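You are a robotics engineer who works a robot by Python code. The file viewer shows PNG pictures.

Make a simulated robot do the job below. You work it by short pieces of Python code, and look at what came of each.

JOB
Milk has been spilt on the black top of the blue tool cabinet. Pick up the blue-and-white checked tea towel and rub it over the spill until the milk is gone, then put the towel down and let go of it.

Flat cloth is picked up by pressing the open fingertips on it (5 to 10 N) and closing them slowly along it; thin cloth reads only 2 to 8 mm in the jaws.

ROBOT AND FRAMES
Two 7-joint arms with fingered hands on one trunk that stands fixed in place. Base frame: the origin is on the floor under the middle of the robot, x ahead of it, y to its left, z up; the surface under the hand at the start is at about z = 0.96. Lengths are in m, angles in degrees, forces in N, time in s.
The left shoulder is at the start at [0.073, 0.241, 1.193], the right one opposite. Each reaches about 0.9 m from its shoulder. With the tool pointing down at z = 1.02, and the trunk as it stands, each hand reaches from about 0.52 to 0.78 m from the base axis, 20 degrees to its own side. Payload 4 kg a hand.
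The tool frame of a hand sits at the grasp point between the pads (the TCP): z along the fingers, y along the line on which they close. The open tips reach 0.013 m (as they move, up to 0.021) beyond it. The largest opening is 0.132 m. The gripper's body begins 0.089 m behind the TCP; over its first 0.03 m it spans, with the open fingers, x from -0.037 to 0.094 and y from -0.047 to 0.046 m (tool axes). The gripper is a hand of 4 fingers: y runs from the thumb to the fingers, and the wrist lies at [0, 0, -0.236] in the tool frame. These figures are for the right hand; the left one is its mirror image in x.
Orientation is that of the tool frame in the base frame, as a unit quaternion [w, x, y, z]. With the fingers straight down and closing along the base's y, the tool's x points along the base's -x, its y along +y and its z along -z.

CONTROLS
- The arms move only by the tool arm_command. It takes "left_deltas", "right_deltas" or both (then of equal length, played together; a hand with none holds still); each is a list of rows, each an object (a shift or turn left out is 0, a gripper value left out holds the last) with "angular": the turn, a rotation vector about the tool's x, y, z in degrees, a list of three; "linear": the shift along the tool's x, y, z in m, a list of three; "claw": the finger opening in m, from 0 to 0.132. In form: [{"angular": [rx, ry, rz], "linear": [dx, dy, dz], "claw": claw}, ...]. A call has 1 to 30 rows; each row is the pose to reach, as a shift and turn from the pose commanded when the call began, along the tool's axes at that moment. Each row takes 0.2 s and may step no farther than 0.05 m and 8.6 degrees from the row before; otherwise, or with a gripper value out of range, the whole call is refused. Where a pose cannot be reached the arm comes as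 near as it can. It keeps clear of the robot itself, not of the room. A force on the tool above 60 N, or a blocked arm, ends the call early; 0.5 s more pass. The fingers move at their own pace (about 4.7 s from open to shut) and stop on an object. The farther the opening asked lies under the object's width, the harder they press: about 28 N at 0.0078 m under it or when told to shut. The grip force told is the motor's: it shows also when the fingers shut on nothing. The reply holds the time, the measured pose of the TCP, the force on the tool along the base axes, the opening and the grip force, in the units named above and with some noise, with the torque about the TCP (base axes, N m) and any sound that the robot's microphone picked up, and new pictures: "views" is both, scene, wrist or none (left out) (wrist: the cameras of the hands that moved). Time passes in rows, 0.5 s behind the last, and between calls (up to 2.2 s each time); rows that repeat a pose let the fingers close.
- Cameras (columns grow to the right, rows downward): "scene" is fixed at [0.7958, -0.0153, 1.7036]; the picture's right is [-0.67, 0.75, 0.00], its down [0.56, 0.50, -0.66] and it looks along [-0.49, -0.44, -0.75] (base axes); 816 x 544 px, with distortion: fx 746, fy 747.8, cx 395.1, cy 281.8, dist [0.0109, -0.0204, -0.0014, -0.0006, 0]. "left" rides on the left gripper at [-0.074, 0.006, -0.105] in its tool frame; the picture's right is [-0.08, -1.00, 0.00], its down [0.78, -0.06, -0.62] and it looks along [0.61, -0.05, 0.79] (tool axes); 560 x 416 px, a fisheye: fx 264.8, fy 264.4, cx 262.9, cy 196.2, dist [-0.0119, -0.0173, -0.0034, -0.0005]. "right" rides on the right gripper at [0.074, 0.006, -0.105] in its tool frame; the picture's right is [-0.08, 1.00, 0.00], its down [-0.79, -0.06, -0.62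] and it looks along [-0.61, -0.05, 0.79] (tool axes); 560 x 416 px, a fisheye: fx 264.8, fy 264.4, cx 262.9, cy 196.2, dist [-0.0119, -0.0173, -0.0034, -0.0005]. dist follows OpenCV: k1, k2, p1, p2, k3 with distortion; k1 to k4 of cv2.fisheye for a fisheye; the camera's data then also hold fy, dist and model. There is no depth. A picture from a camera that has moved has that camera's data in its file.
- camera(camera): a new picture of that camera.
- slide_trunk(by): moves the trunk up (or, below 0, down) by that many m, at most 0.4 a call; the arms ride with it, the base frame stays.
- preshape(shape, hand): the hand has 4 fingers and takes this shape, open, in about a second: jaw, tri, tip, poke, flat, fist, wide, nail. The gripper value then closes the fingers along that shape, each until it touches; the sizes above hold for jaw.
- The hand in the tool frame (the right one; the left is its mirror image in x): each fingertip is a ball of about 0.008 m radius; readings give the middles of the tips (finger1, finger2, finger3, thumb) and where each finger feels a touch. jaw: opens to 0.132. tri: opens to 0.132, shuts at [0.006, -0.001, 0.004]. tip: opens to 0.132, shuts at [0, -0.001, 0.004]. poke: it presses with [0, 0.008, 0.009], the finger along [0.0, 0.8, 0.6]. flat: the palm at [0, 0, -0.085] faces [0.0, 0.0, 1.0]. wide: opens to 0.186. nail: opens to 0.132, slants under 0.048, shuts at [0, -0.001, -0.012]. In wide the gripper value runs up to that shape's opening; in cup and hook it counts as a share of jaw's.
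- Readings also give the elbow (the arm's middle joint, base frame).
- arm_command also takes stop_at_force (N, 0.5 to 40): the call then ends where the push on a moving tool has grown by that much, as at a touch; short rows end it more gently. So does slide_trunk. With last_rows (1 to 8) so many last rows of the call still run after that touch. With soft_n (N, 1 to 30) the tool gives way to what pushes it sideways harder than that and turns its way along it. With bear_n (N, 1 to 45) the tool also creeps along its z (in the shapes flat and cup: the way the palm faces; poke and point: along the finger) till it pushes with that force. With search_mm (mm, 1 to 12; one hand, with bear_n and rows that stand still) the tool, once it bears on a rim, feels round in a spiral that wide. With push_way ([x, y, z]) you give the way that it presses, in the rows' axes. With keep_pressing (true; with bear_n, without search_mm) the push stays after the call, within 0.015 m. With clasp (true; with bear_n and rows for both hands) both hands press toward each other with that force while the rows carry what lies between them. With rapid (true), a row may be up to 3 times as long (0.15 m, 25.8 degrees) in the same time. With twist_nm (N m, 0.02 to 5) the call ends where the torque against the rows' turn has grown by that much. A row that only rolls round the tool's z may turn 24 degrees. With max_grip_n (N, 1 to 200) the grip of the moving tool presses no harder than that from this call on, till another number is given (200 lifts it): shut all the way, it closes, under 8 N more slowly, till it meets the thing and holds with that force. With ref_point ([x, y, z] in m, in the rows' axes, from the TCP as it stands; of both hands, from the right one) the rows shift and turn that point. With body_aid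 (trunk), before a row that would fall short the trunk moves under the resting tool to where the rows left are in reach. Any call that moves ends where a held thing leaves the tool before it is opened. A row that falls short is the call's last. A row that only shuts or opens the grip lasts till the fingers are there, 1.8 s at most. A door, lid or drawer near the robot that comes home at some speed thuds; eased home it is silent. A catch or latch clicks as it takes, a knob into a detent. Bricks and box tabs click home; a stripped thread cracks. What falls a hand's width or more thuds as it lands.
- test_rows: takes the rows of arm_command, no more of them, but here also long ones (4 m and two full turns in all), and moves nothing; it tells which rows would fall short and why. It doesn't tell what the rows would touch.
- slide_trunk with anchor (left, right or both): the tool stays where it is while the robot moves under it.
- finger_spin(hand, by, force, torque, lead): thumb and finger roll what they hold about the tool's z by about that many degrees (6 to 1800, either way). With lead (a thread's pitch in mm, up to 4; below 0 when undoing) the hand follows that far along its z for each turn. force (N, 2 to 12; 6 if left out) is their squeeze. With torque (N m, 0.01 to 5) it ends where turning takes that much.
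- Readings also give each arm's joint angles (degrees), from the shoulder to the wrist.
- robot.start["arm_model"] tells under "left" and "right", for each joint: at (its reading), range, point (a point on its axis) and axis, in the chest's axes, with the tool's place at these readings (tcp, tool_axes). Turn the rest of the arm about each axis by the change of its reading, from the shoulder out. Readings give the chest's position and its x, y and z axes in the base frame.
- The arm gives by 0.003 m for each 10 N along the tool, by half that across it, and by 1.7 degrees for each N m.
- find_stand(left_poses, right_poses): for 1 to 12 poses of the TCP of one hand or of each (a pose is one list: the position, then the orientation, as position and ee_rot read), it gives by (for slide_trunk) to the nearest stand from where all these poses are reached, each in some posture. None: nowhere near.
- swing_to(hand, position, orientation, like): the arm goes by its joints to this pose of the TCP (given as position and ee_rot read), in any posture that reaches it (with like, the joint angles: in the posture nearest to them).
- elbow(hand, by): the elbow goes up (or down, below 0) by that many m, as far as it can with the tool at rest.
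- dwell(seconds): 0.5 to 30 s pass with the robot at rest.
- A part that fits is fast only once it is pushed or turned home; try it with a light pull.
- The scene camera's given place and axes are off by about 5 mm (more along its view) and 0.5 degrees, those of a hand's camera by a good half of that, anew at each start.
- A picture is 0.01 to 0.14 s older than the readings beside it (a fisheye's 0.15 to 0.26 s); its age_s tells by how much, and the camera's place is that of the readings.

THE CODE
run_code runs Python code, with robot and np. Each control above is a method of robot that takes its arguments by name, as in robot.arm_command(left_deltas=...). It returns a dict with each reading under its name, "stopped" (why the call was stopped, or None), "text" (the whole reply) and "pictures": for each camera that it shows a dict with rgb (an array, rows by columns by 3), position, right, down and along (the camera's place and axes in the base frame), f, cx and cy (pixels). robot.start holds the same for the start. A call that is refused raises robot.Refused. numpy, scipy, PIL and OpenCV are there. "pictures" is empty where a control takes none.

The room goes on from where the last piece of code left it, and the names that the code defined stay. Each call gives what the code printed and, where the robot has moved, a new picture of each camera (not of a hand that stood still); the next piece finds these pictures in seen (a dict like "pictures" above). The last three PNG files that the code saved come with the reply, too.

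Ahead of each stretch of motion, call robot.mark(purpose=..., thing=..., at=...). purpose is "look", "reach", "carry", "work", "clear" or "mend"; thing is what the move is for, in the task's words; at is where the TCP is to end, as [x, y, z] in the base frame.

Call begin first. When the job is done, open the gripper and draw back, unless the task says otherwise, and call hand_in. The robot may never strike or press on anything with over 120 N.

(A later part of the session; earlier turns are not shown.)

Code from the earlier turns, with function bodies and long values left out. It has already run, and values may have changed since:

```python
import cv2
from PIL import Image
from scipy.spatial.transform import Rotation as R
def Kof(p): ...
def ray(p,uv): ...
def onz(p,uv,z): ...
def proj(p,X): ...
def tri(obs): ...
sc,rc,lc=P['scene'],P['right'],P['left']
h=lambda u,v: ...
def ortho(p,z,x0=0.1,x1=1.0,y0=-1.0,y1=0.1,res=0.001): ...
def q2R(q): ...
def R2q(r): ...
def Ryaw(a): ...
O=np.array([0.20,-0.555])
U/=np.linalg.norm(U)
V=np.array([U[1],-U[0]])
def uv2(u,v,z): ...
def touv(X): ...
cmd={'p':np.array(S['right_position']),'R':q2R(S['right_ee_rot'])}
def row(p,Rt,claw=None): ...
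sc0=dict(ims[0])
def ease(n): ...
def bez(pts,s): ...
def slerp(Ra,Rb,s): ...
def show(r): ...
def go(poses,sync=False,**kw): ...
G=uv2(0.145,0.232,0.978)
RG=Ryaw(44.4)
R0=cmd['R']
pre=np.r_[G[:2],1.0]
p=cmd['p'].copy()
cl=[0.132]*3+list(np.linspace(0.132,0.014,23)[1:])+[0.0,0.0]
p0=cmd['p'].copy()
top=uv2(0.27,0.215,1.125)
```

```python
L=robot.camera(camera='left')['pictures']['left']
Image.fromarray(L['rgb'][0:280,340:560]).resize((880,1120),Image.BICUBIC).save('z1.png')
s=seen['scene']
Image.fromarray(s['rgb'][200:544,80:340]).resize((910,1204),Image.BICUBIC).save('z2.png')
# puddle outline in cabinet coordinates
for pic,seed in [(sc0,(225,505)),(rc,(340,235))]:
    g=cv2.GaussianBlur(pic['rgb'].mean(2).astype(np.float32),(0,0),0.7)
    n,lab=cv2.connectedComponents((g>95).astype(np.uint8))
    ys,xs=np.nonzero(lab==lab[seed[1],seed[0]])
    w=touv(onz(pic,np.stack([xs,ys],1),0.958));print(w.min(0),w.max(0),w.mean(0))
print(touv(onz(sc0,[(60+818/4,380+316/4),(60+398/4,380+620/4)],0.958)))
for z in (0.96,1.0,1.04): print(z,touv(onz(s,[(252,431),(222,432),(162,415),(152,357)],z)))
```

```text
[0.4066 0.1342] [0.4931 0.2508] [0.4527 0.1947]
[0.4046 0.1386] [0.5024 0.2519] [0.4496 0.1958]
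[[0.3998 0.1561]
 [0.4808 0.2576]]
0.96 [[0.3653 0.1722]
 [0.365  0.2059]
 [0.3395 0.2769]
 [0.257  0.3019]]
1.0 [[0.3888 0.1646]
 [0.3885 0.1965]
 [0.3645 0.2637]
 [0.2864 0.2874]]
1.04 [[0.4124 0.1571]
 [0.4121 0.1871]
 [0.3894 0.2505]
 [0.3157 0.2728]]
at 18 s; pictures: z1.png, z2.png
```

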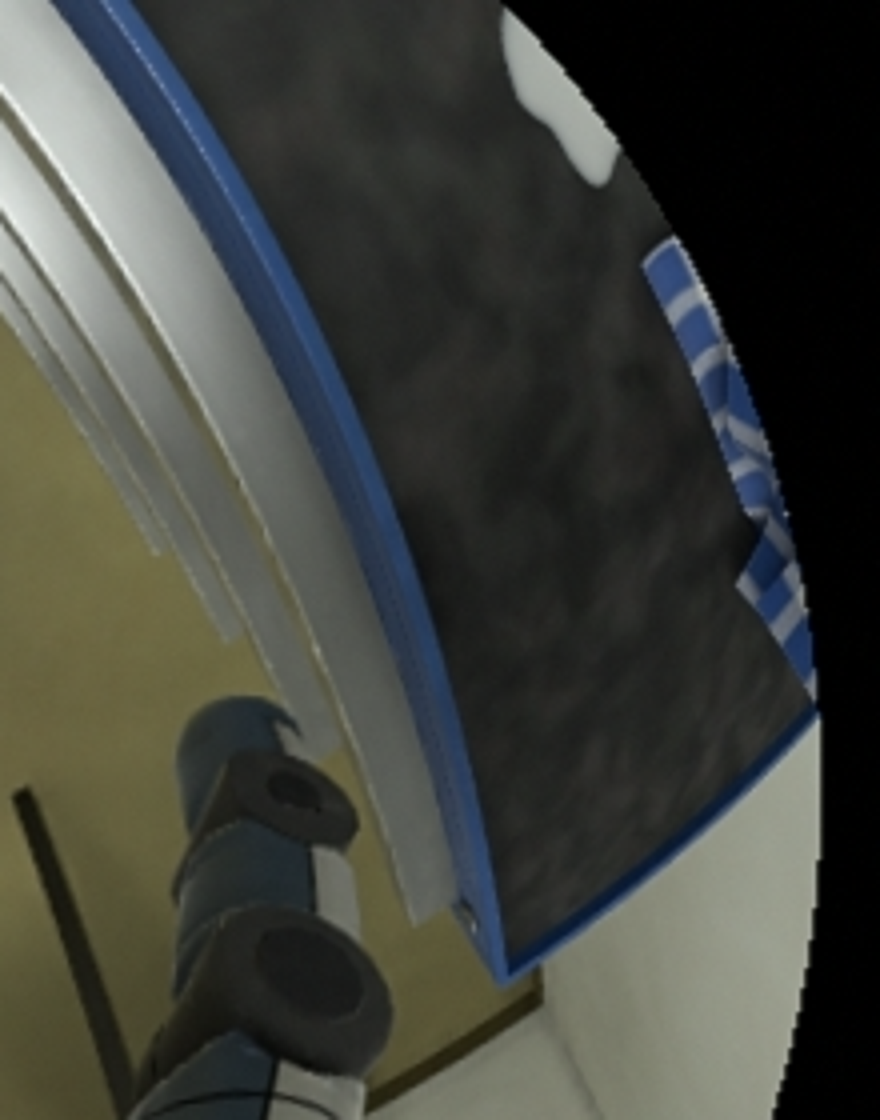

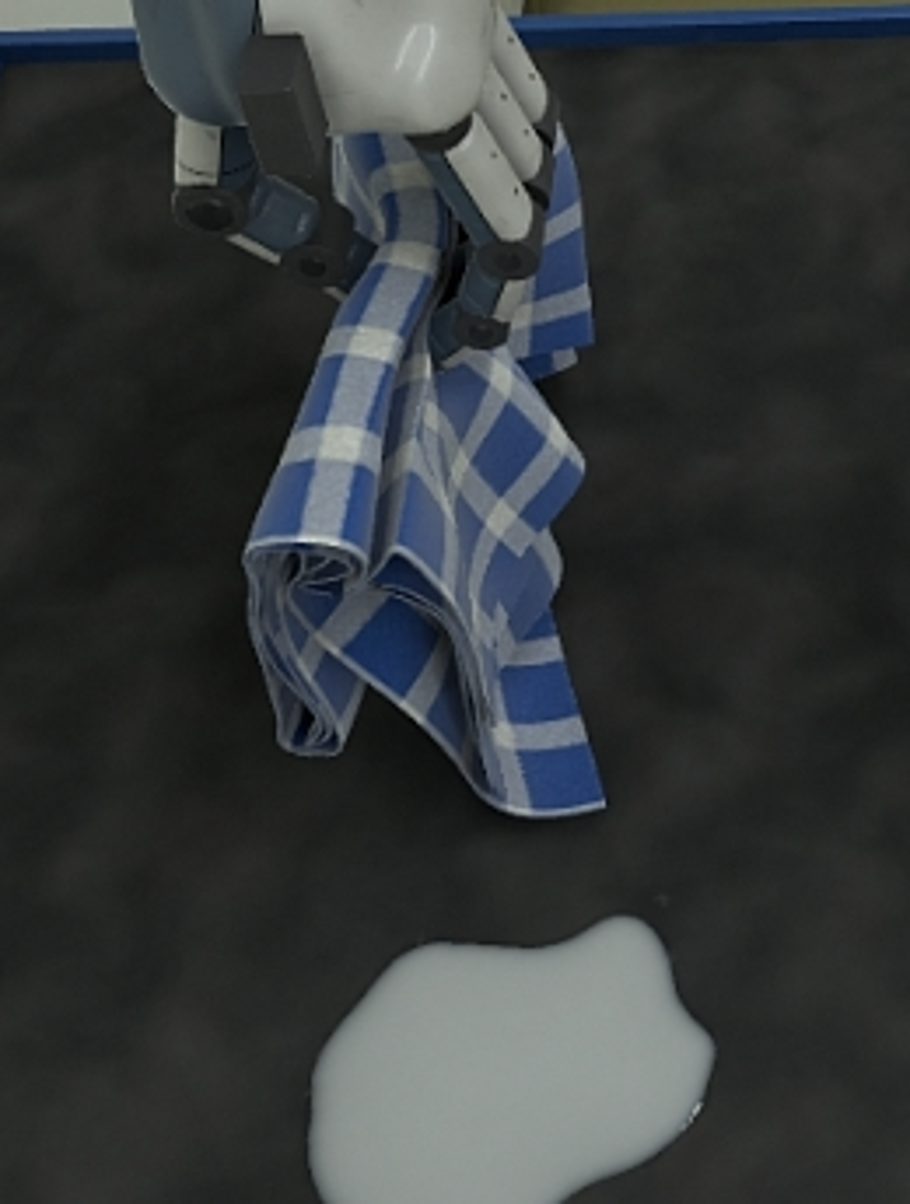

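```python
X,e=tri([(s,(252.5,429)),(L,(500.5,65.5))]);print(X,touv(X),e)
U3=np.r_[U,0];V3=np.r_[V,0]
def Rt(t):
    return R.from_rotvec(-np.radians(t)*U3)*RG
print(Rt(10).apply([0,0,1]),V3)
p0=cmd['p'].copy()
land=uv2(0.45,0.225,1.0)
ctrl=[p0,uv2(0.40,0.15,1.135),uv2(0.455,0.10,1.12),uv2(0.45,0.17,1.05),land]
path=[]
for sg in ease(20):
    p=bez(ctrl,sg); t=bez([[0],[-5],[-14],[-3],[5]],sg)[0]
    path.append((p,Rt(t)));print(touv(p),round(p[2],3),round(t,1),p-0.236*Rt(t).apply([0,0,1]))
print(robot.test_rows(right_deltas=[row(*p) for p in path])['text'])
circ=[(uv2(0.45+0.04*np.cos(a),0.21+0.06*np.sin(a),0.985),Rt(3+8*np.sin(a))) for a in np.linspace(0,2*np.pi,13)]
print(robot.test_rows(right_deltas=[row(*p) for p in path[1::2]+circ])['text'])
```

```text
[ 0.576  -0.4288  0.9543] [0.3569 0.1728] [0.002096938281546032, 0.0020969382815458253]
[ 0.1215 -0.1241 -0.9848] [ 0.6996 -0.7146  0.    ]
[0.2737 0.2131] 1.125 -0.1 [ 0.5451 -0.5162  1.3613]
[0.2842 0.2078] 1.126 -0.6 [ 0.5501 -0.5064  1.362 ]
[0.2999 0.1996] 1.127 -1.3 [ 0.5577 -0.4916  1.3628]
[0.3193 0.1894] 1.127 -2.2 [ 0.5671 -0.4735  1.3632]
[0.3405 0.178 ] 1.127 -3.4 [ 0.5776 -0.4539  1.3628]
[0.362  0.1667] 1.126 -4.6 [ 0.5885 -0.4343  1.3609]
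[0.3824 0.1568] 1.122 -5.7 [ 0.5993 -0.4162  1.3572]
[0.4007 0.1493] 1.117 -6.5 [ 0.6096 -0.4006  1.3513]
[0.416  0.1452] 1.109 -7.0 [ 0.6189 -0.3883  1.3433]
[0.4281 0.145 ] 1.099 -6.9 [ 0.6273 -0.3795  1.3333]
[0.4371 0.1488] 1.087 -6.3 [ 0.6346 -0.3742  1.3217]
[0.4431 0.1563] 1.074 -5.2 [ 0.641  -0.372   1.3088]
[0.4469 0.1664] 1.06 -3.7 [ 0.6464 -0.3721  1.2953]
[0.4489 0.1782] 1.046 -1.9 [ 0.651  -0.374   1.2819]
[0.4498 0.1903] 1.033 -0.1 [ 0.6549 -0.3767  1.2691]
[0.45   0.2017] 1.022 1.6 [ 0.6582 -0.3797  1.2577]
[0.4501 0.2114] 1.013 3.0 [ 0.6608 -0.3824  1.2482]
[0.45   0.2188] 1.006 4.1 [ 0.6628 -0.3845  1.2411]
[0.45   0.2234] 1.001 4.8 [ 0.6641 -0.3858  1.2366]
[0.45  0.225] 1.0 5.0 [ 0.6646 -0.3863  1.2351]
every row is in reach
right fingertips at the last pose, as now bent (base frame): [[0.656, -0.409, 0.989], [0.671, -0.392, 0.989], [0.689, -0.377, 0.99], [0.687, -0.408, 0.996]]
every row is in reach
right fingertips at the last pose, as now bent (base frame): [[0.674, -0.371, 0.975], [0.689, -0.353, 0.974], [0.707, -0.338, 0.975], [0.705, -0.369, 0.981]]
at 18 s; pictures: scene
```

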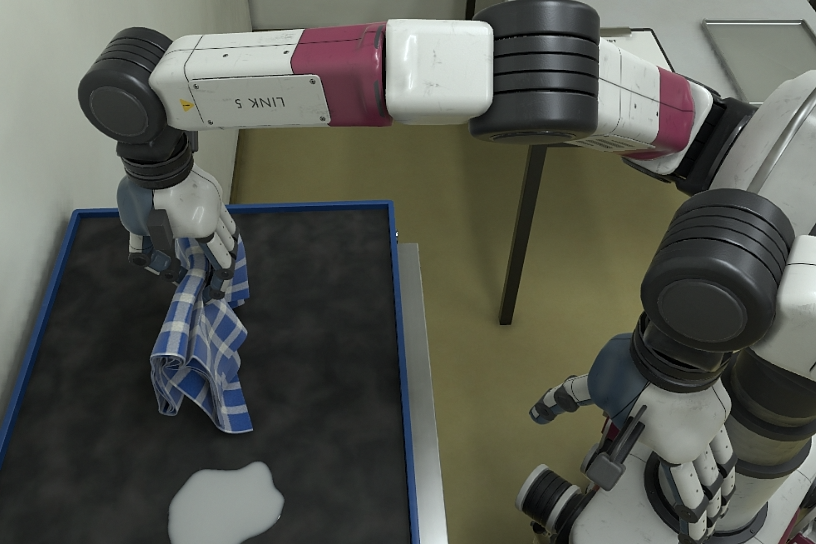

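```python
land=uv2(0.45,0.228,1.003)
ctrl=[p0,uv2(0.32,0.19,1.21),uv2(0.45,0.10,1.22),uv2(0.455,0.09,1.11),uv2(0.45,0.17,1.045),land]
path=[]
for sg in ease(22):
    p=bez(ctrl,sg); t=bez([[0],[-3],[-14],[-17],[-3],[5]],sg)[0]
    path.append((p,Rt(t)))
print(np.array([np.r_[touv(p),p[2]] for p,_ in path]))
tt=robot.test_rows(right_deltas=[row(*p) for p in path])['text'];print(tt)
if tt.startswith('every row'):
    robot.mark(purpose='carry',thing='blue-and-white checked tea towel',at=[float(land[0]),float(land[1]),0.985])
    r=go(path)
```

```text
[[0.2715 0.2142 1.1275]
 [0.2762 0.2118 1.1345]
 [0.2845 0.2072 1.1446]
 [0.2966 0.2001 1.1561]
 [0.3125 0.1904 1.1672]
 [0.3315 0.1786 1.1759]
 [0.3525 0.1655 1.1807]
 [0.3738 0.1526 1.1804]
 [0.3939 0.1414 1.1744]
 [0.4114 0.1333 1.1629]
 [0.4256 0.1295 1.147 ]
 [0.4361 0.1305 1.1278]
 [0.4432 0.1364 1.107 ]
 [0.4474 0.1464 1.0862]
 [0.4495 0.1593 1.0667]
 [0.4503 0.1739 1.0494]
 [0.4504 0.1884 1.0348]
 [0.4503 0.2018 1.0231]
 [0.4501 0.2129 1.0143]
 [0.45   0.2211 1.008 ]
 [0.45   0.2262 1.0043]
 [0.45   0.228  1.003 ]]
every row is in reach
right fingertips at the last pose, as now bent (base frame): [[0.658, -0.412, 0.992], [0.673, -0.394, 0.992], [0.691, -0.379, 0.993], [0.689, -0.41, 0.999]]
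time_s: 23.0
right_position: [0.6813, -0.4027, 0.999]
right_ee_rot: [0.018, -0.376, 0.925, -0.04]
right_ft_force: [-0.2, -0.3, 0.5]
right_ft_torque: [0.02, 0.04, -0.04]
right_opening: 0.0127
right_grip_force: 27.5
right_shape: jaw
right_fingertips: [[0.0225, 0.0125, 0.004], [-0.0002, 0.0134, 0.0049], [-0.0225, 0.0119, 0.0036], [0.0003, -0.0092, 0.0004]]
right_joint angles: [113.4, -8.4, -57.1, 55.1, -123.3, 72.7, 8.1]
right_elbow: [0.4046, -0.2136, 1.2843]
right joints allow a turn about the tool's z of: [160.0, -190.0]
trunk travel left (down, up): [-0.206, 0.145]
chest position: [0.0519, -0.0005, 1.1951]
chest axes: [[0.9962, 0.0, -0.0873], [0.0, 1.0, 0.0], [0.0873, 0.0, 0.9962]]
at 23 s; pictures: scene, right
```

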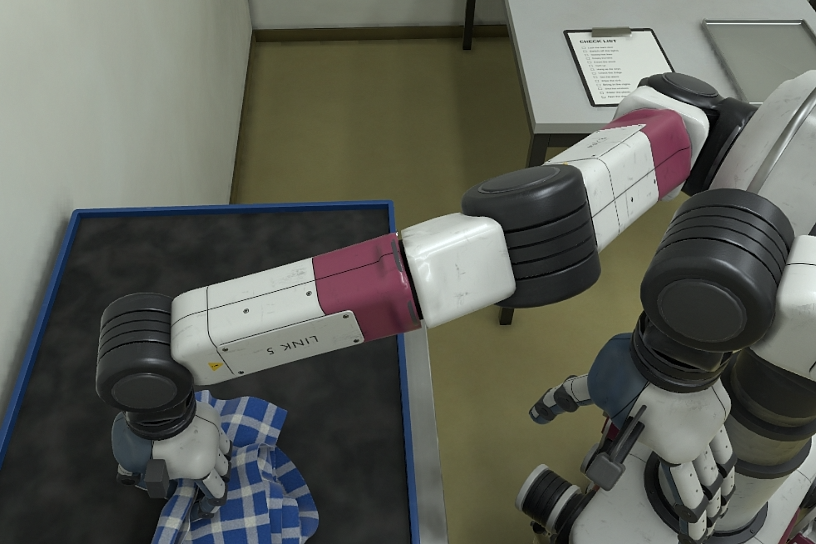

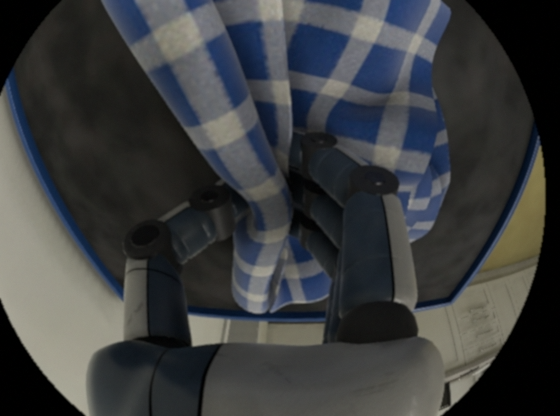

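```python
robot.mark(purpose='work',thing='spilt milk',at=[float(land[0]),float(land[1]),0.985])
p0=cmd['p'].copy()
r=go([(p0-[0,0,0.005*k],Rt(5)) for k in range(1,8)],sync=True,stop_at_force=5)
z=cmd['p'][2]
def tilt(v): return 3+8*(v-0.21)/0.06
def rub(pts,n=6):
    z=cmd['p'][2];t0=tilt(touv(cmd['p'])[1])
    # keep the fingertips (12 mm to the fingers' side of the TCP) level as the hand leans
    poses=[(uv2(u,v,z+0.012*(np.sin(np.radians(tilt(v)))-np.sin(np.radians(t0)))),Rt(tilt(v))) for u,v in pts]
    tt=robot.test_rows(right_deltas=[row(*p) for p in poses])['text']
    assert tt.startswith('every row'),tt
    return go(poses,sync=True,bear_n=n,push_way=[float(x) for x in cmd['R'].inv().apply([0,0,-1])])
if r['stopped'] and r['right_opening']>0.006:
    u0,v0=touv(cmd['p'])
    pts=[]
    for k in range(1,25):
        a=np.radians(20+k*18);w=min(1,k/4);w=w*w*(3-2*w)
        pts.append(((1-w)*u0+w*(0.45+0.035*np.cos(a)),(1-w)*v0+w*(0.215+0.055*np.sin(a))))
    r=rub(pts)
```

```text
time_s: 24.4
right_position: [0.6825, -0.4042, 0.9881]
right_ee_rot: [0.019, -0.376, 0.925, -0.041]
right_ft_force: [-0.9, 0.5, 1.9]
right_ft_torque: [0.06, 0.01, 0.0]
right_opening: 0.0127
right_grip_force: 27.8
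right_shape: jaw
right_fingertips: [[0.0225, 0.0125, 0.004], [-0.0002, 0.0134, 0.0049], [-0.0225, 0.0119, 0.0036], [0.0003, -0.0092, 0.0004]]
right_joint angles: [112.4, -8.2, -57.0, 55.0, -122.8, 71.8, 8.0]
right_elbow: [0.4055, -0.2178, 1.2803]
right joints allow a turn about the tool's z of: [160.0, -190.0]
trunk travel left (down, up): [-0.206, 0.145]
chest position: [0.0525, 0.0007, 1.1943]
chest axes: [[0.9962, 0.0, -0.0869], [0.0, 1.0, -0.0003], [0.0869, 0.0003, 0.9962]]
stopped in row 4 (right hand): the force on the tool changed by as much as was asked; the commanded pose now lies on the row's line, as far along as the tool got
time_s: 29.7
right_position: [0.7093, -0.4316, 0.9878]
right_ee_rot: [0.037, -0.377, 0.922, -0.085]
right_ft_force: [1.0, 2.7, 4.2]
right_ft_torque: [0.15, -0.04, -0.06]
right_opening: 0.0123
right_grip_force: 27.6
right_shape: jaw
right_fingertips: [[0.023, 0.0114, 0.0053], [0.0, 0.0122, 0.0049], [-0.0242, 0.0115, 0.0038], [0.0003, -0.0092, 0.0004]]
right_joint angles: [109.3, -5.2, -59.7, 48.4, -121.8, 68.7, 9.5]
right_elbow: [0.4113, -0.2372, 1.265]
right joints allow a turn about the tool's z of: [160.0, -190.0]
trunk travel left (down, up): [-0.206, 0.145]
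chest position: [0.0527, 0.0009, 1.1944]
chest axes: [[0.9962, 0.0, -0.087], [0.0, 1.0, -0.0004], [0.087, 0.0004, 0.9962]]
at 30 s; pictures: scene, right
```

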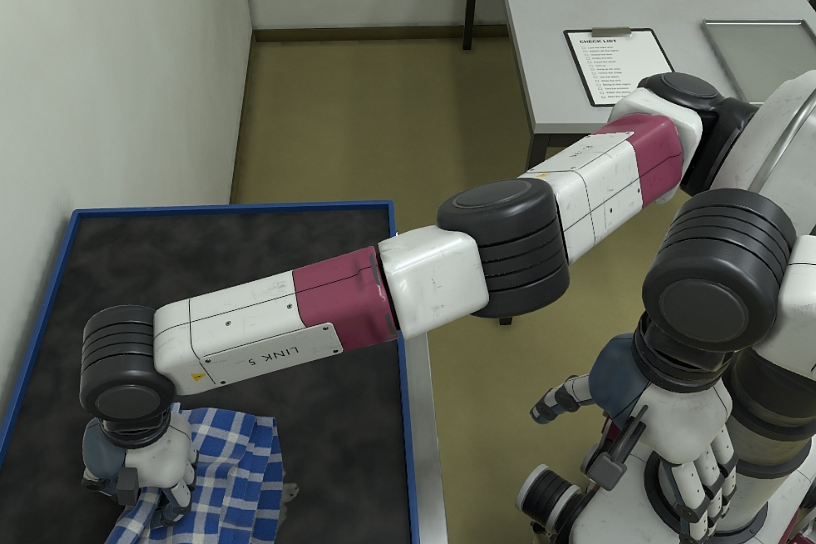

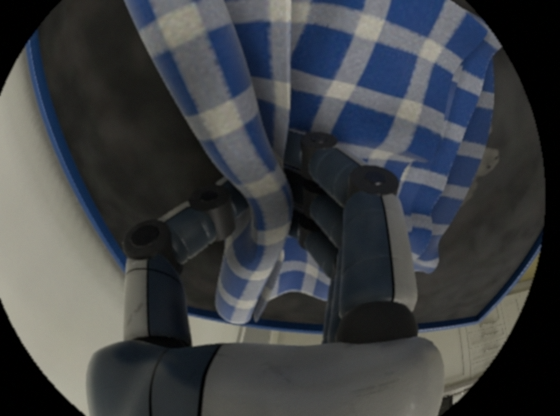

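```python
def avgpic(c,n=4):
    ims=[robot.camera(camera=c)['pictures'][c] for i in range(n)]
    p=dict(ims[0]);p['rgb']=np.mean([i['rgb'] for i in ims],0).astype(np.uint8);return p
def orthouv(p,z=0.958,u0=0.2,u1=0.72,v0=-0.02,v1=0.47,res=0.0005,gain=2.0):
    us=np.arange(u0,u1,res);vs=np.arange(v1,v0,-res)
    A,B=np.meshgrid(us,vs,indexing='ij')
    XY=O+A.reshape(-1,1)*U+B.reshape(-1,1)*V
    uv=proj(p,np.c_[XY,np.full(len(XY),z)]).astype(np.float32)
    im=cv2.remap(p['rgb'],uv[:,0].reshape(A.shape),uv[:,1].reshape(A.shape),cv2.INTER_CUBIC)
    im=np.clip(im*gain,0,255).astype(np.uint8)
    for u in np.arange(np.ceil(u0*20)/20,u1,0.05):
        rr=int(round((u-u0)/res));cv2.putText(im,f'u{u:.2f}',(2,rr+4),0,0.45,(255,255,0),1)
        for v in np.arange(0,v1,0.05):
            c=int(round((v1-v)/res));cv2.circle(im,(c,rr),1,(255,60,60),-1);cv2.putText(im,f'v{v:.2f}',(c-20,12),0,0.45,(255,255,0),1)
    return im
s1=avgpic('scene');l1=avgpic('left')
Image.fromarray(orthouv(s1)).save('z1.png');Image.fromarray(orthouv(l1)).save('z2.png')
```

```text
at 30 s; pictures: z1.png, z2.png
```

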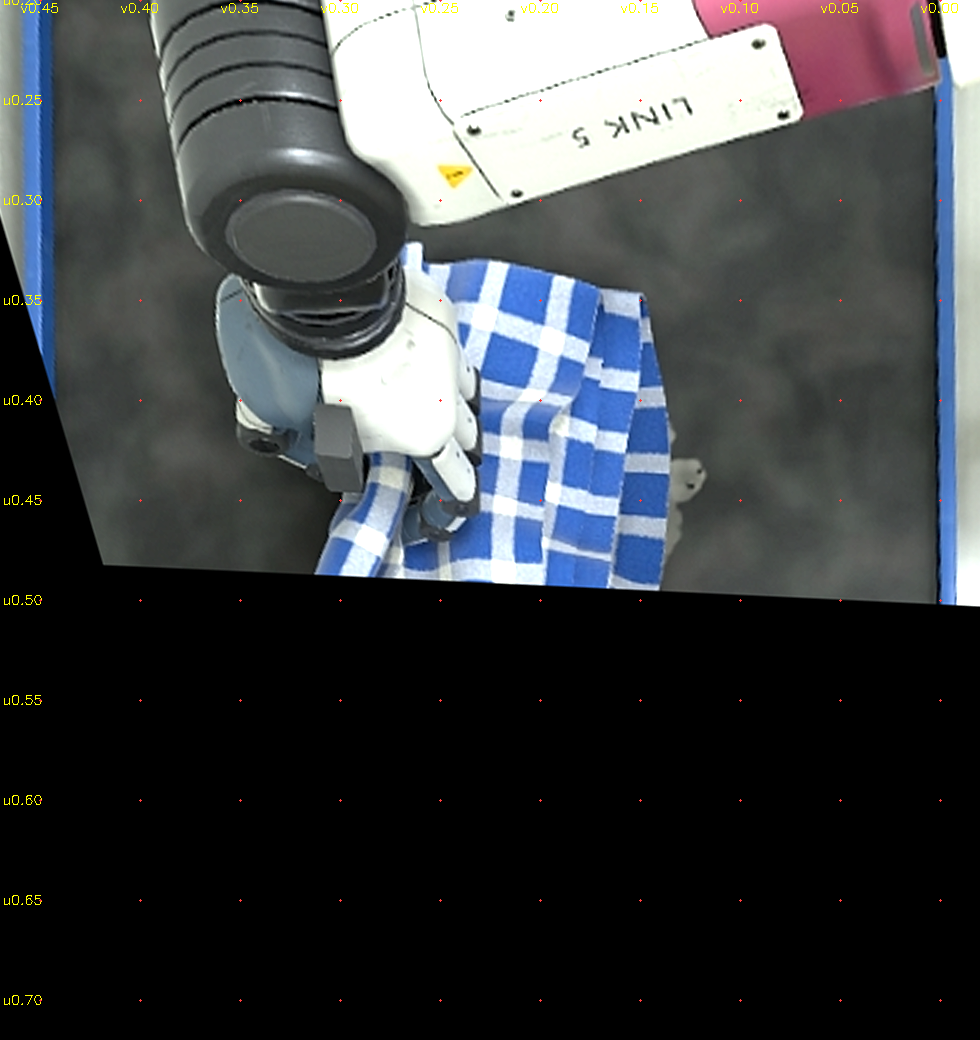

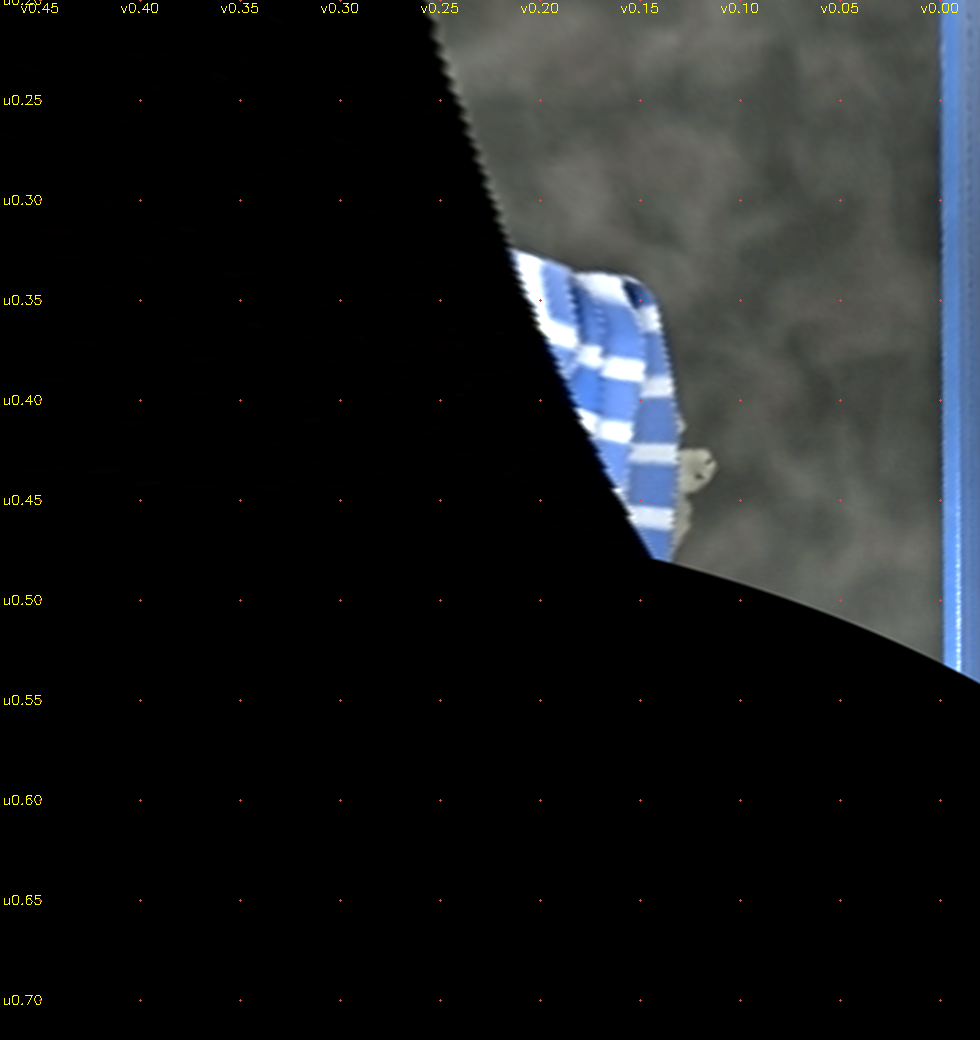

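```python
u0,v0=touv(cmd['p'])
pts=[]
N=56
for k in range(1,N+1):
    ph=2*np.pi*k/14
    uc=0.49-0.095*k/N
    w=min(1,k/4);w=w*w*(3-2*w)
    pts.append(((1-w)*u0+w*(uc+0.014*np.sin(ph)),0.195+0.08*np.cos(ph)+(1-w)*(v0-0.275)))
robot.mark(purpose='work',thing='spilt milk',at=[float(x) for x in uv2(*pts[-1],0.987)])
r=rub(pts[:28],7)
if not r['stopped'] and r['right_opening']>0.006: r=rub(pts[28:],7)
s1=avgpic('scene');l1=avgpic('left')
Image.fromarray(orthouv(s1,u1=0.55)).save('z1.png');Image.fromarray(orthouv(l1,u1=0.55)).save('z2.png')
```

```text
time_s: 36.1
right_position: [0.7077, -0.4445, 0.985]
right_ee_rot: [0.037, -0.376, 0.921, -0.092]
right_ft_force: [-2.9, 1.1, 4.4]
right_ft_torque: [0.09, 0.02, 0.0]
right_opening: 0.0109
right_grip_force: 27.7
right_shape: jaw
right_fingertips: [[0.0228, 0.0102, 0.0043], [0.0, 0.0122, 0.0049], [-0.0242, 0.0115, 0.0038], [0.0001, -0.0087, 0.0014]]
right_joint angles: [107.9, -4.9, -63.1, 48.4, -118.6, 68.9, 8.0]
right_elbow: [0.4116, -0.2395, 1.2564]
right joints allow a turn about the tool's z of: [160.0, -190.0]
trunk travel left (down, up): [-0.206, 0.145]
chest position: [0.0522, 0.0008, 1.1944]
chest axes: [[0.9963, 0.0, -0.0865], [0.0, 1.0, -0.0003], [0.0865, 0.0003, 0.9963]]
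time_s: 42.2
right_position: [0.6725, -0.4731, 0.9825]
right_ee_rot: [0.036, -0.376, 0.921, -0.092]
right_ft_force: [-3.0, 1.0, 6.5]
right_ft_torque: [0.09, 0.07, 0.01]
right_opening: 0.0101
right_grip_force: 28.3
right_shape: jaw
right_fingertips: [[0.0225, 0.0092, 0.0038], [0.0, 0.0122, 0.0049], [-0.0233, 0.0107, 0.0042], [0.0001, -0.0087, 0.0014]]
right_joint angles: [110.1, -6.2, -63.1, 59.6, -116.3, 65.8, -1.1]
right_elbow: [0.4082, -0.2313, 1.2694]
right joints allow a turn about the tool's z of: [170.0, -190.0]
trunk travel left (down, up): [-0.206, 0.145]
chest position: [0.0518, 0.0006, 1.1954]
chest axes: [[0.9964, -0.0001, -0.0847], [0.0, 1.0, -0.0004], [0.0847, 0.0004, 0.9964]]
at 42 s; pictures: scene, right, z1.png, z2.png
```

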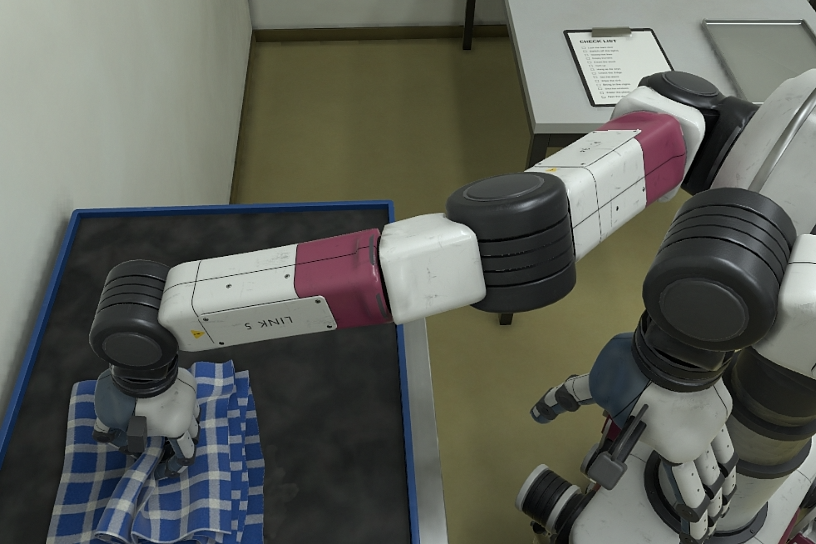

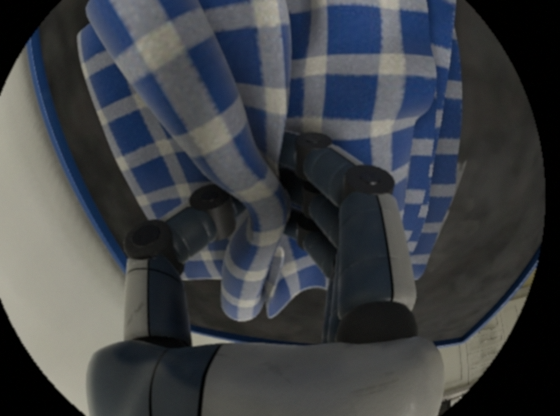

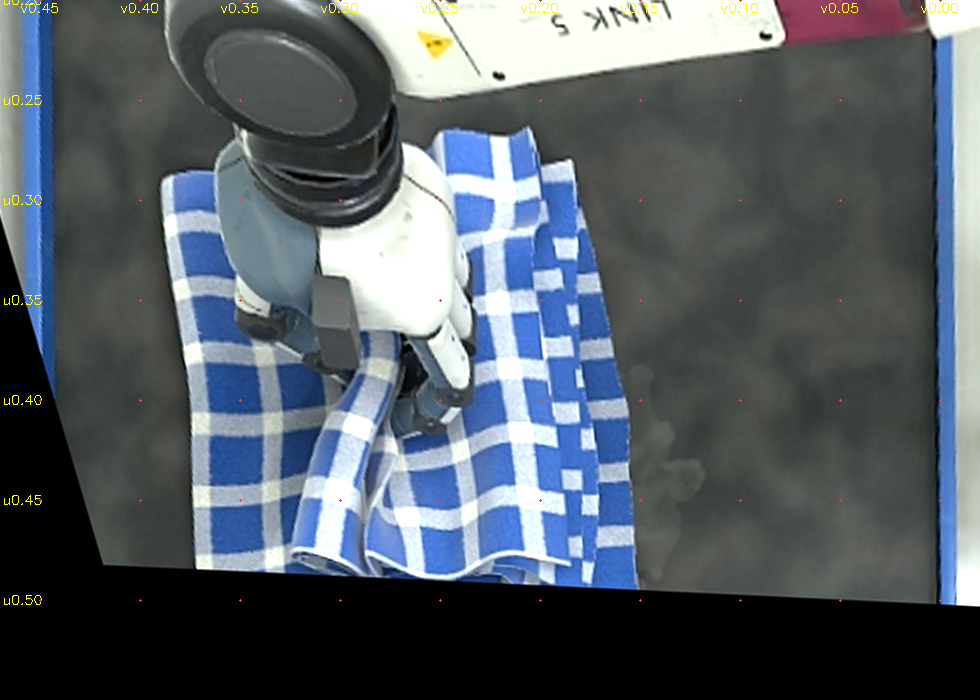

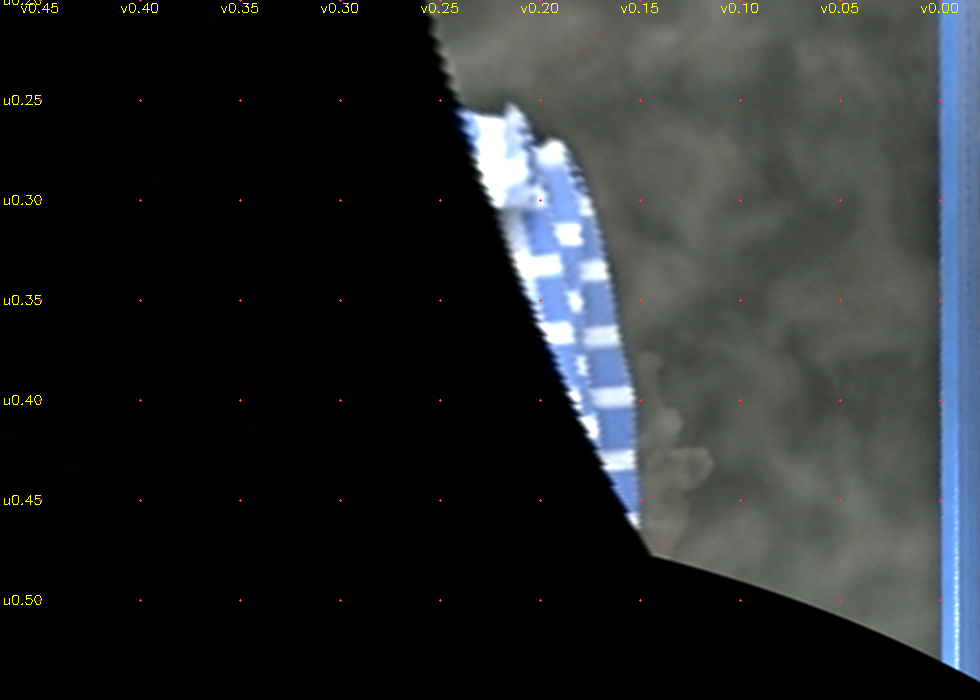

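```python
def loops(ua,ub,N=56,per=14,vmin=0.11,vmax=0.275,sgn=1):
    u0,v0=touv(cmd['p']);pts=[]
    for k in range(1,N+1):
        ph=2*np.pi*k/per
        uc=ua+(ub-ua)*k/N
        vm=vmax-max(0,uc-0.47)*0.4
        w=min(1,k/4);w=w*w*(3-2*w)
        vm0=vmax-max(0,ua-0.47)*0.4
        pts.append((uc+sgn*0.014*np.sin(ph)+(1-w)*(u0-ua),(vm+vmin)/2+(vm-vmin)/2*np.cos(ph)+(1-w)*(v0-vm0)))
    return pts
pts=loops(0.40,0.51)
robot.mark(purpose='work',thing='spilt milk',at=[float(x) for x in uv2(*pts[-1],0.983)])
r=rub(pts[:28],8)
if not r['stopped'] and r['right_opening']>0.006: r=rub(pts[28:],8)
s2=avgpic('scene');l2=avgpic('left')
Image.fromarray(orthouv(s2,u1=0.55,gain=2.5)).save('z1.png');Image.fromarray(orthouv(l2,u1=0.55)).save('z2.png')
```

```text
time_s: 48.4
right_position: [0.7144, -0.4312, 0.981]
right_ee_rot: [0.035, -0.375, 0.921, -0.093]
right_ft_force: [-2.8, 1.0, 9.4]
right_ft_torque: [0.1, 0.11, 0.0]
right_opening: 0.009
right_grip_force: 27.9
right_shape: jaw
right_fingertips: [[0.0233, 0.0076, 0.0048], [0.0, 0.0122, 0.0049], [-0.0234, 0.0087, 0.0035], [0.0001, -0.0087, 0.0014]]
right_joint angles: [106.6, -5.3, -63.3, 45.8, -118.9, 69.5, 10.8]
right_elbow: [0.4134, -0.2345, 1.2495]
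right joints allow a turn about the tool's z of: [160.0, -190.0]
trunk travel left (down, up): [-0.206, 0.145]
chest position: [0.052, 0.0002, 1.1949]
chest axes: [[0.9963, -0.0001, -0.0854], [0.0, 1.0, -0.0007], [0.0854, 0.0007, 0.9963]]
time_s: 54.5
right_position: [0.7443, -0.3806, 0.9783]
right_ee_rot: [0.028, -0.378, 0.922, -0.074]
right_ft_force: [-3.0, 0.6, 12.2]
right_ft_torque: [0.1, 0.08, 0.03]
right_opening: 0.0095
right_grip_force: 27.5
right_shape: jaw
right_fingertips: [[0.0233, 0.0076, 0.0048], [0.0, 0.0122, 0.0049], [-0.0234, 0.0087, 0.0035], [0.0001, -0.0087, 0.0014]]
right_joint angles: [102.4, -1.0, -63.2, 25.3, -121.4, 77.6, 24.5]
right_elbow: [0.4179, -0.2636, 1.2219]
right joints allow a turn about the tool's z of: [150.0, -200.0]
trunk travel left (down, up): [-0.206, 0.145]
chest position: [0.0517, -0.0004, 1.1934]
chest axes: [[0.9962, 0.0, -0.0874], [0.0, 1.0, -0.0001], [0.0874, 0.0001, 0.9962]]
at 55 s; pictures: scene, right, z1.png, z2.png
```

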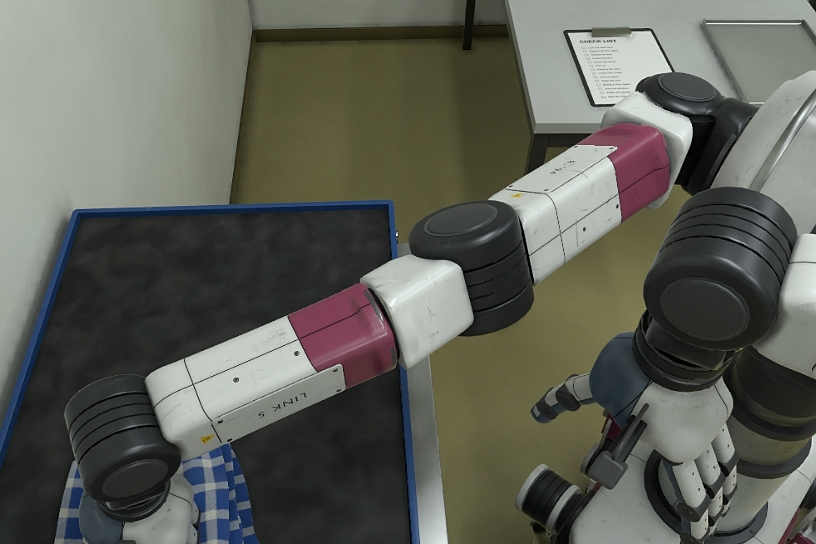

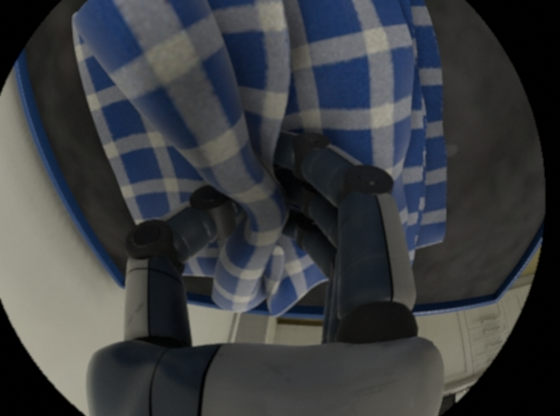

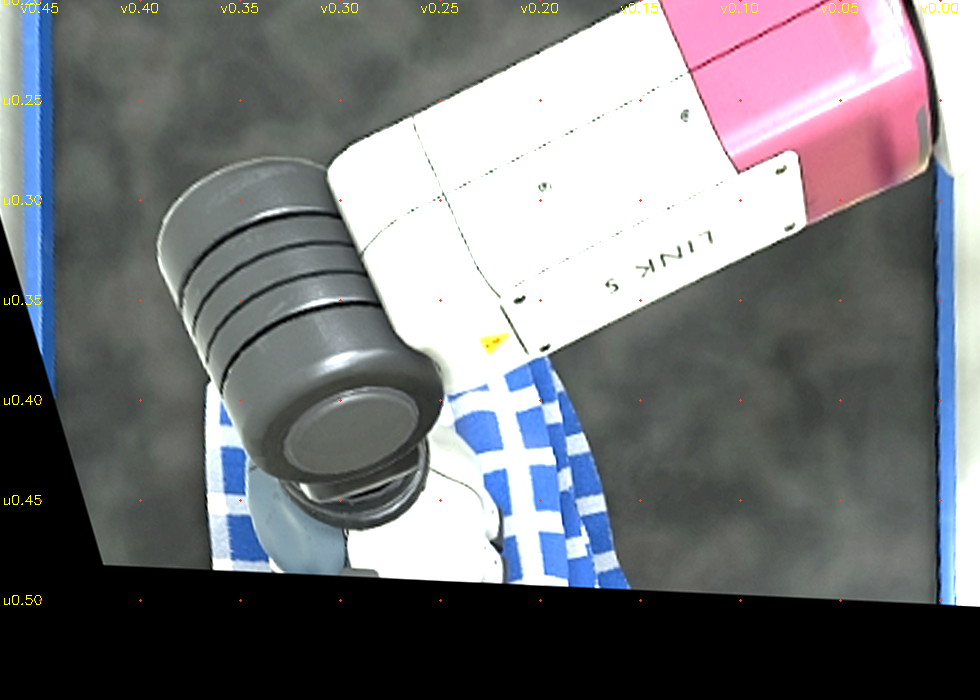

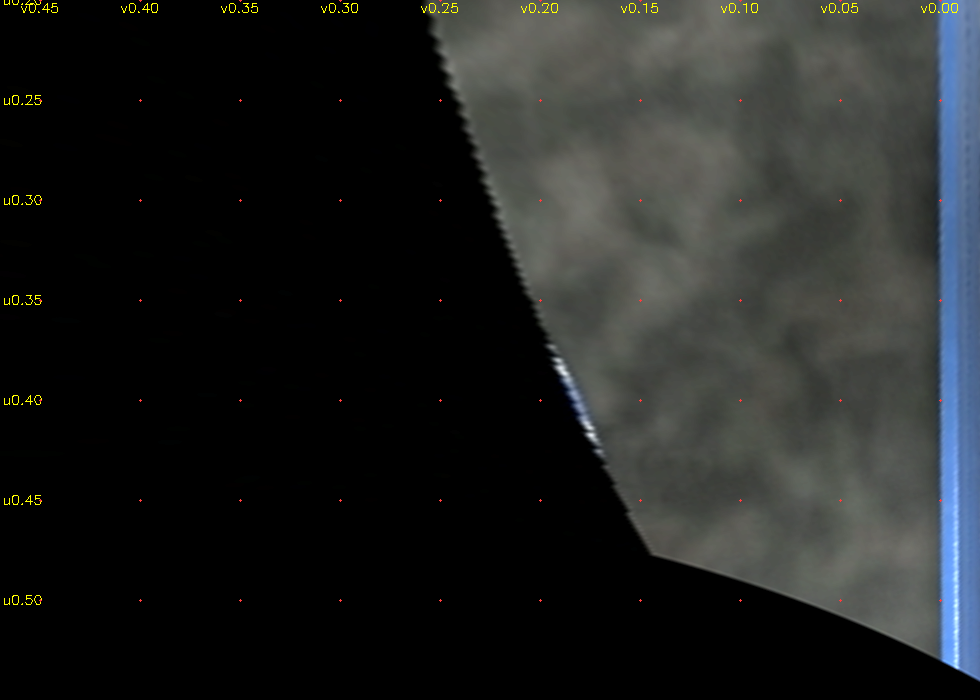

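```python
r2=avgpic('right',6)
Image.fromarray(orthouv(r2,u0=0.3,u1=0.72,gain=2.5)).save('z1.png')
print(touv(onz(r2,[(452,150)],0.958)))
Image.fromarray(np.clip(r2['rgb']*2.2,0,255).astype(np.uint8)).resize((1400,1040),Image.BICUBIC).save('z2.png')
```

```text
[[0.4971 0.1514]]
at 56 s; pictures: z1.png, z2.png
```

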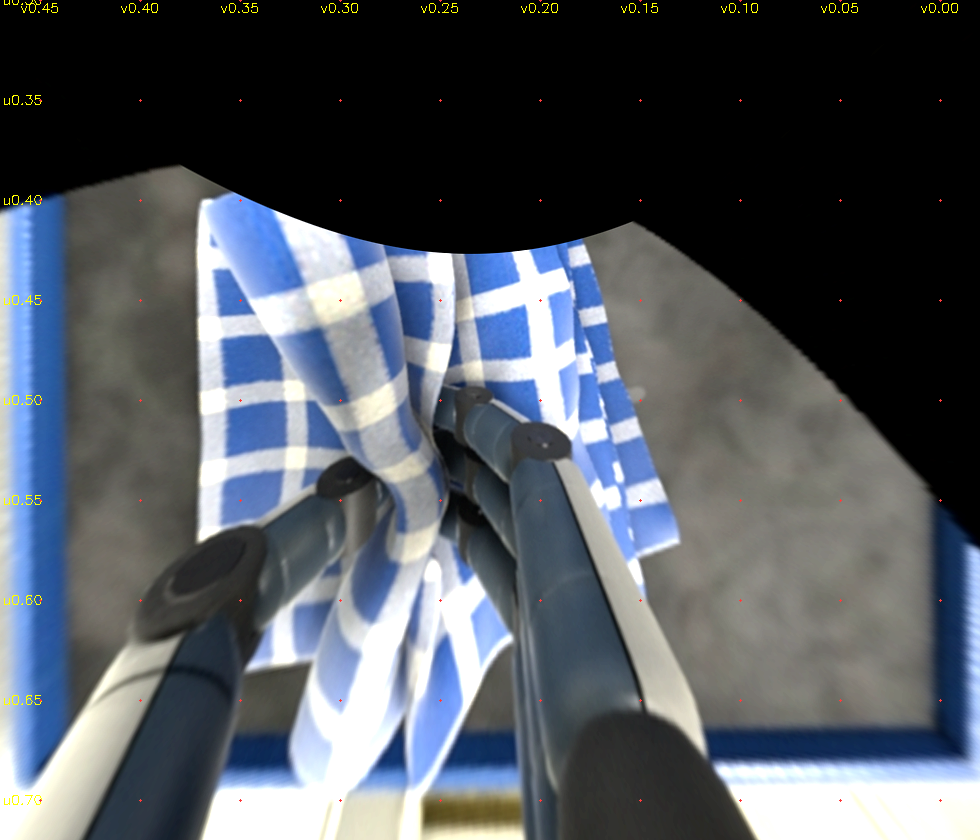

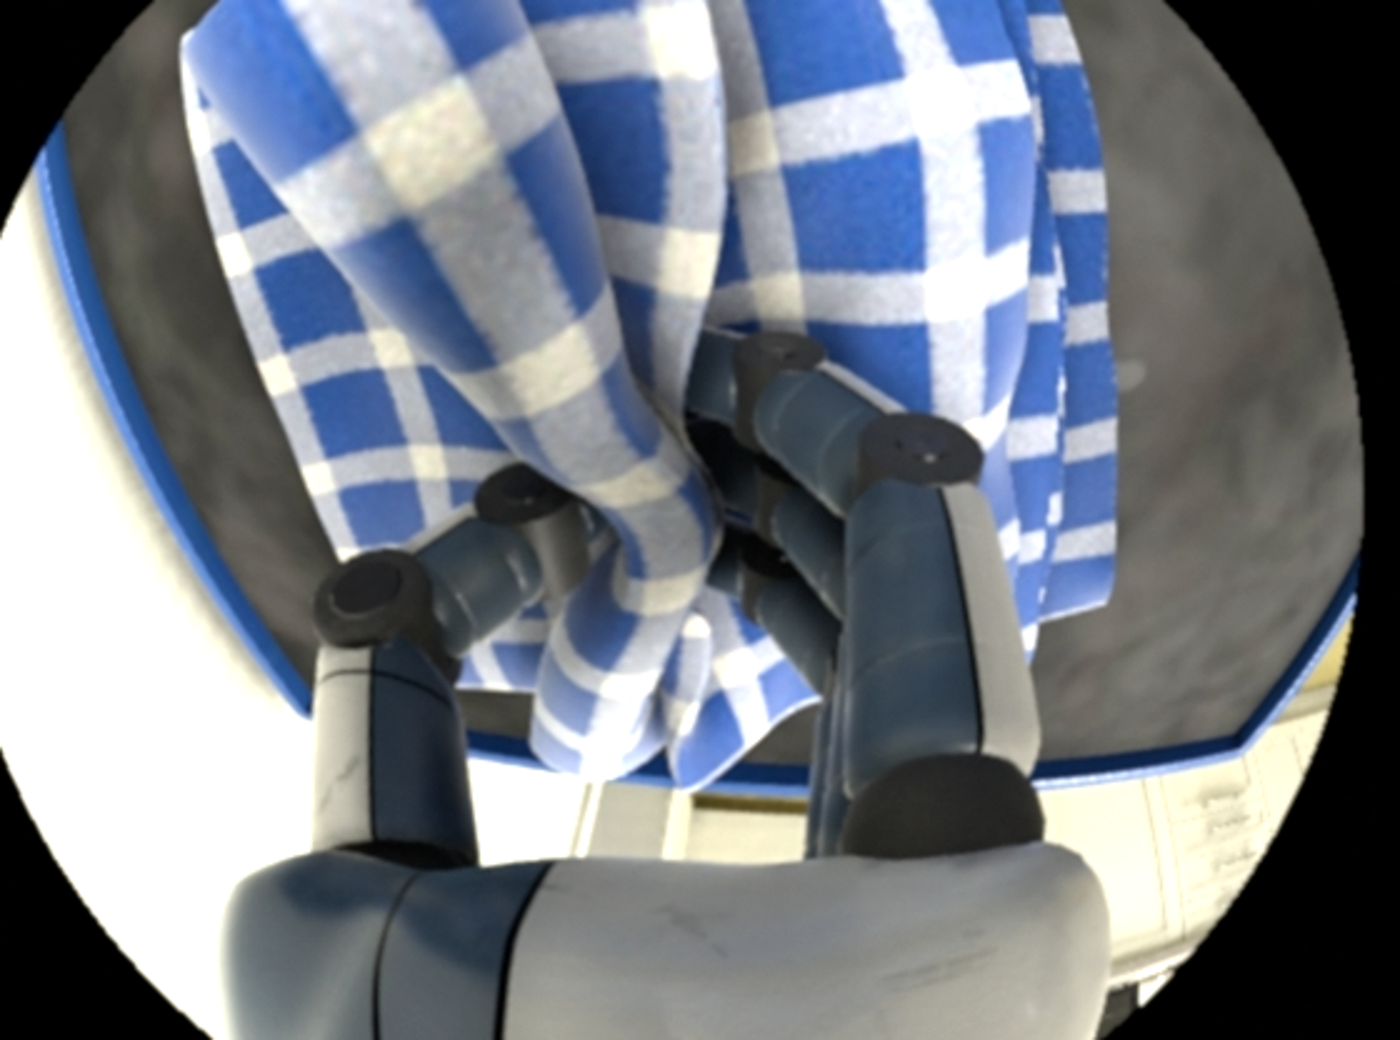

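```python
pts=loops(0.512,0.495,N=28,vmin=0.12,sgn=-0.7)
robot.mark(purpose='work',thing='spilt milk',at=[float(x) for x in uv2(*pts[-1],0.98)])
r=rub(pts,8)
r3=avgpic('right',6)
Image.fromarray(orthouv(r3,u0=0.3,u1=0.72,gain=2.5)).save('z1.png')
```

```text
time_s: 62.1
right_position: [0.7382, -0.3958, 0.9791]
right_ee_rot: [0.034, -0.378, 0.922, -0.08]
right_ft_force: [-1.0, 3.1, 9.9]
right_ft_torque: [0.12, 0.07, -0.03]
right_opening: 0.0096
right_grip_force: 27.7
right_shape: jaw
right_fingertips: [[0.0233, 0.0076, 0.0048], [0.0, 0.0122, 0.0049], [-0.0234, 0.0087, 0.0035], [0.0001, -0.0087, 0.0014]]
right_joint angles: [103.5, -2.9, -64.7, 32.2, -119.0, 75.0, 19.9]
right_elbow: [0.4142, -0.2509, 1.2297]
right joints allow a turn about the tool's z of: [150.0, -200.0]
trunk travel left (down, up): [-0.206, 0.145]
chest position: [0.0521, 0.0001, 1.1934]
chest axes: [[0.9961, -0.0001, -0.0877], [0.0, 1.0, -0.0007], [0.0877, 0.0007, 0.9961]]
at 62 s; pictures: scene, right, z1.png
```

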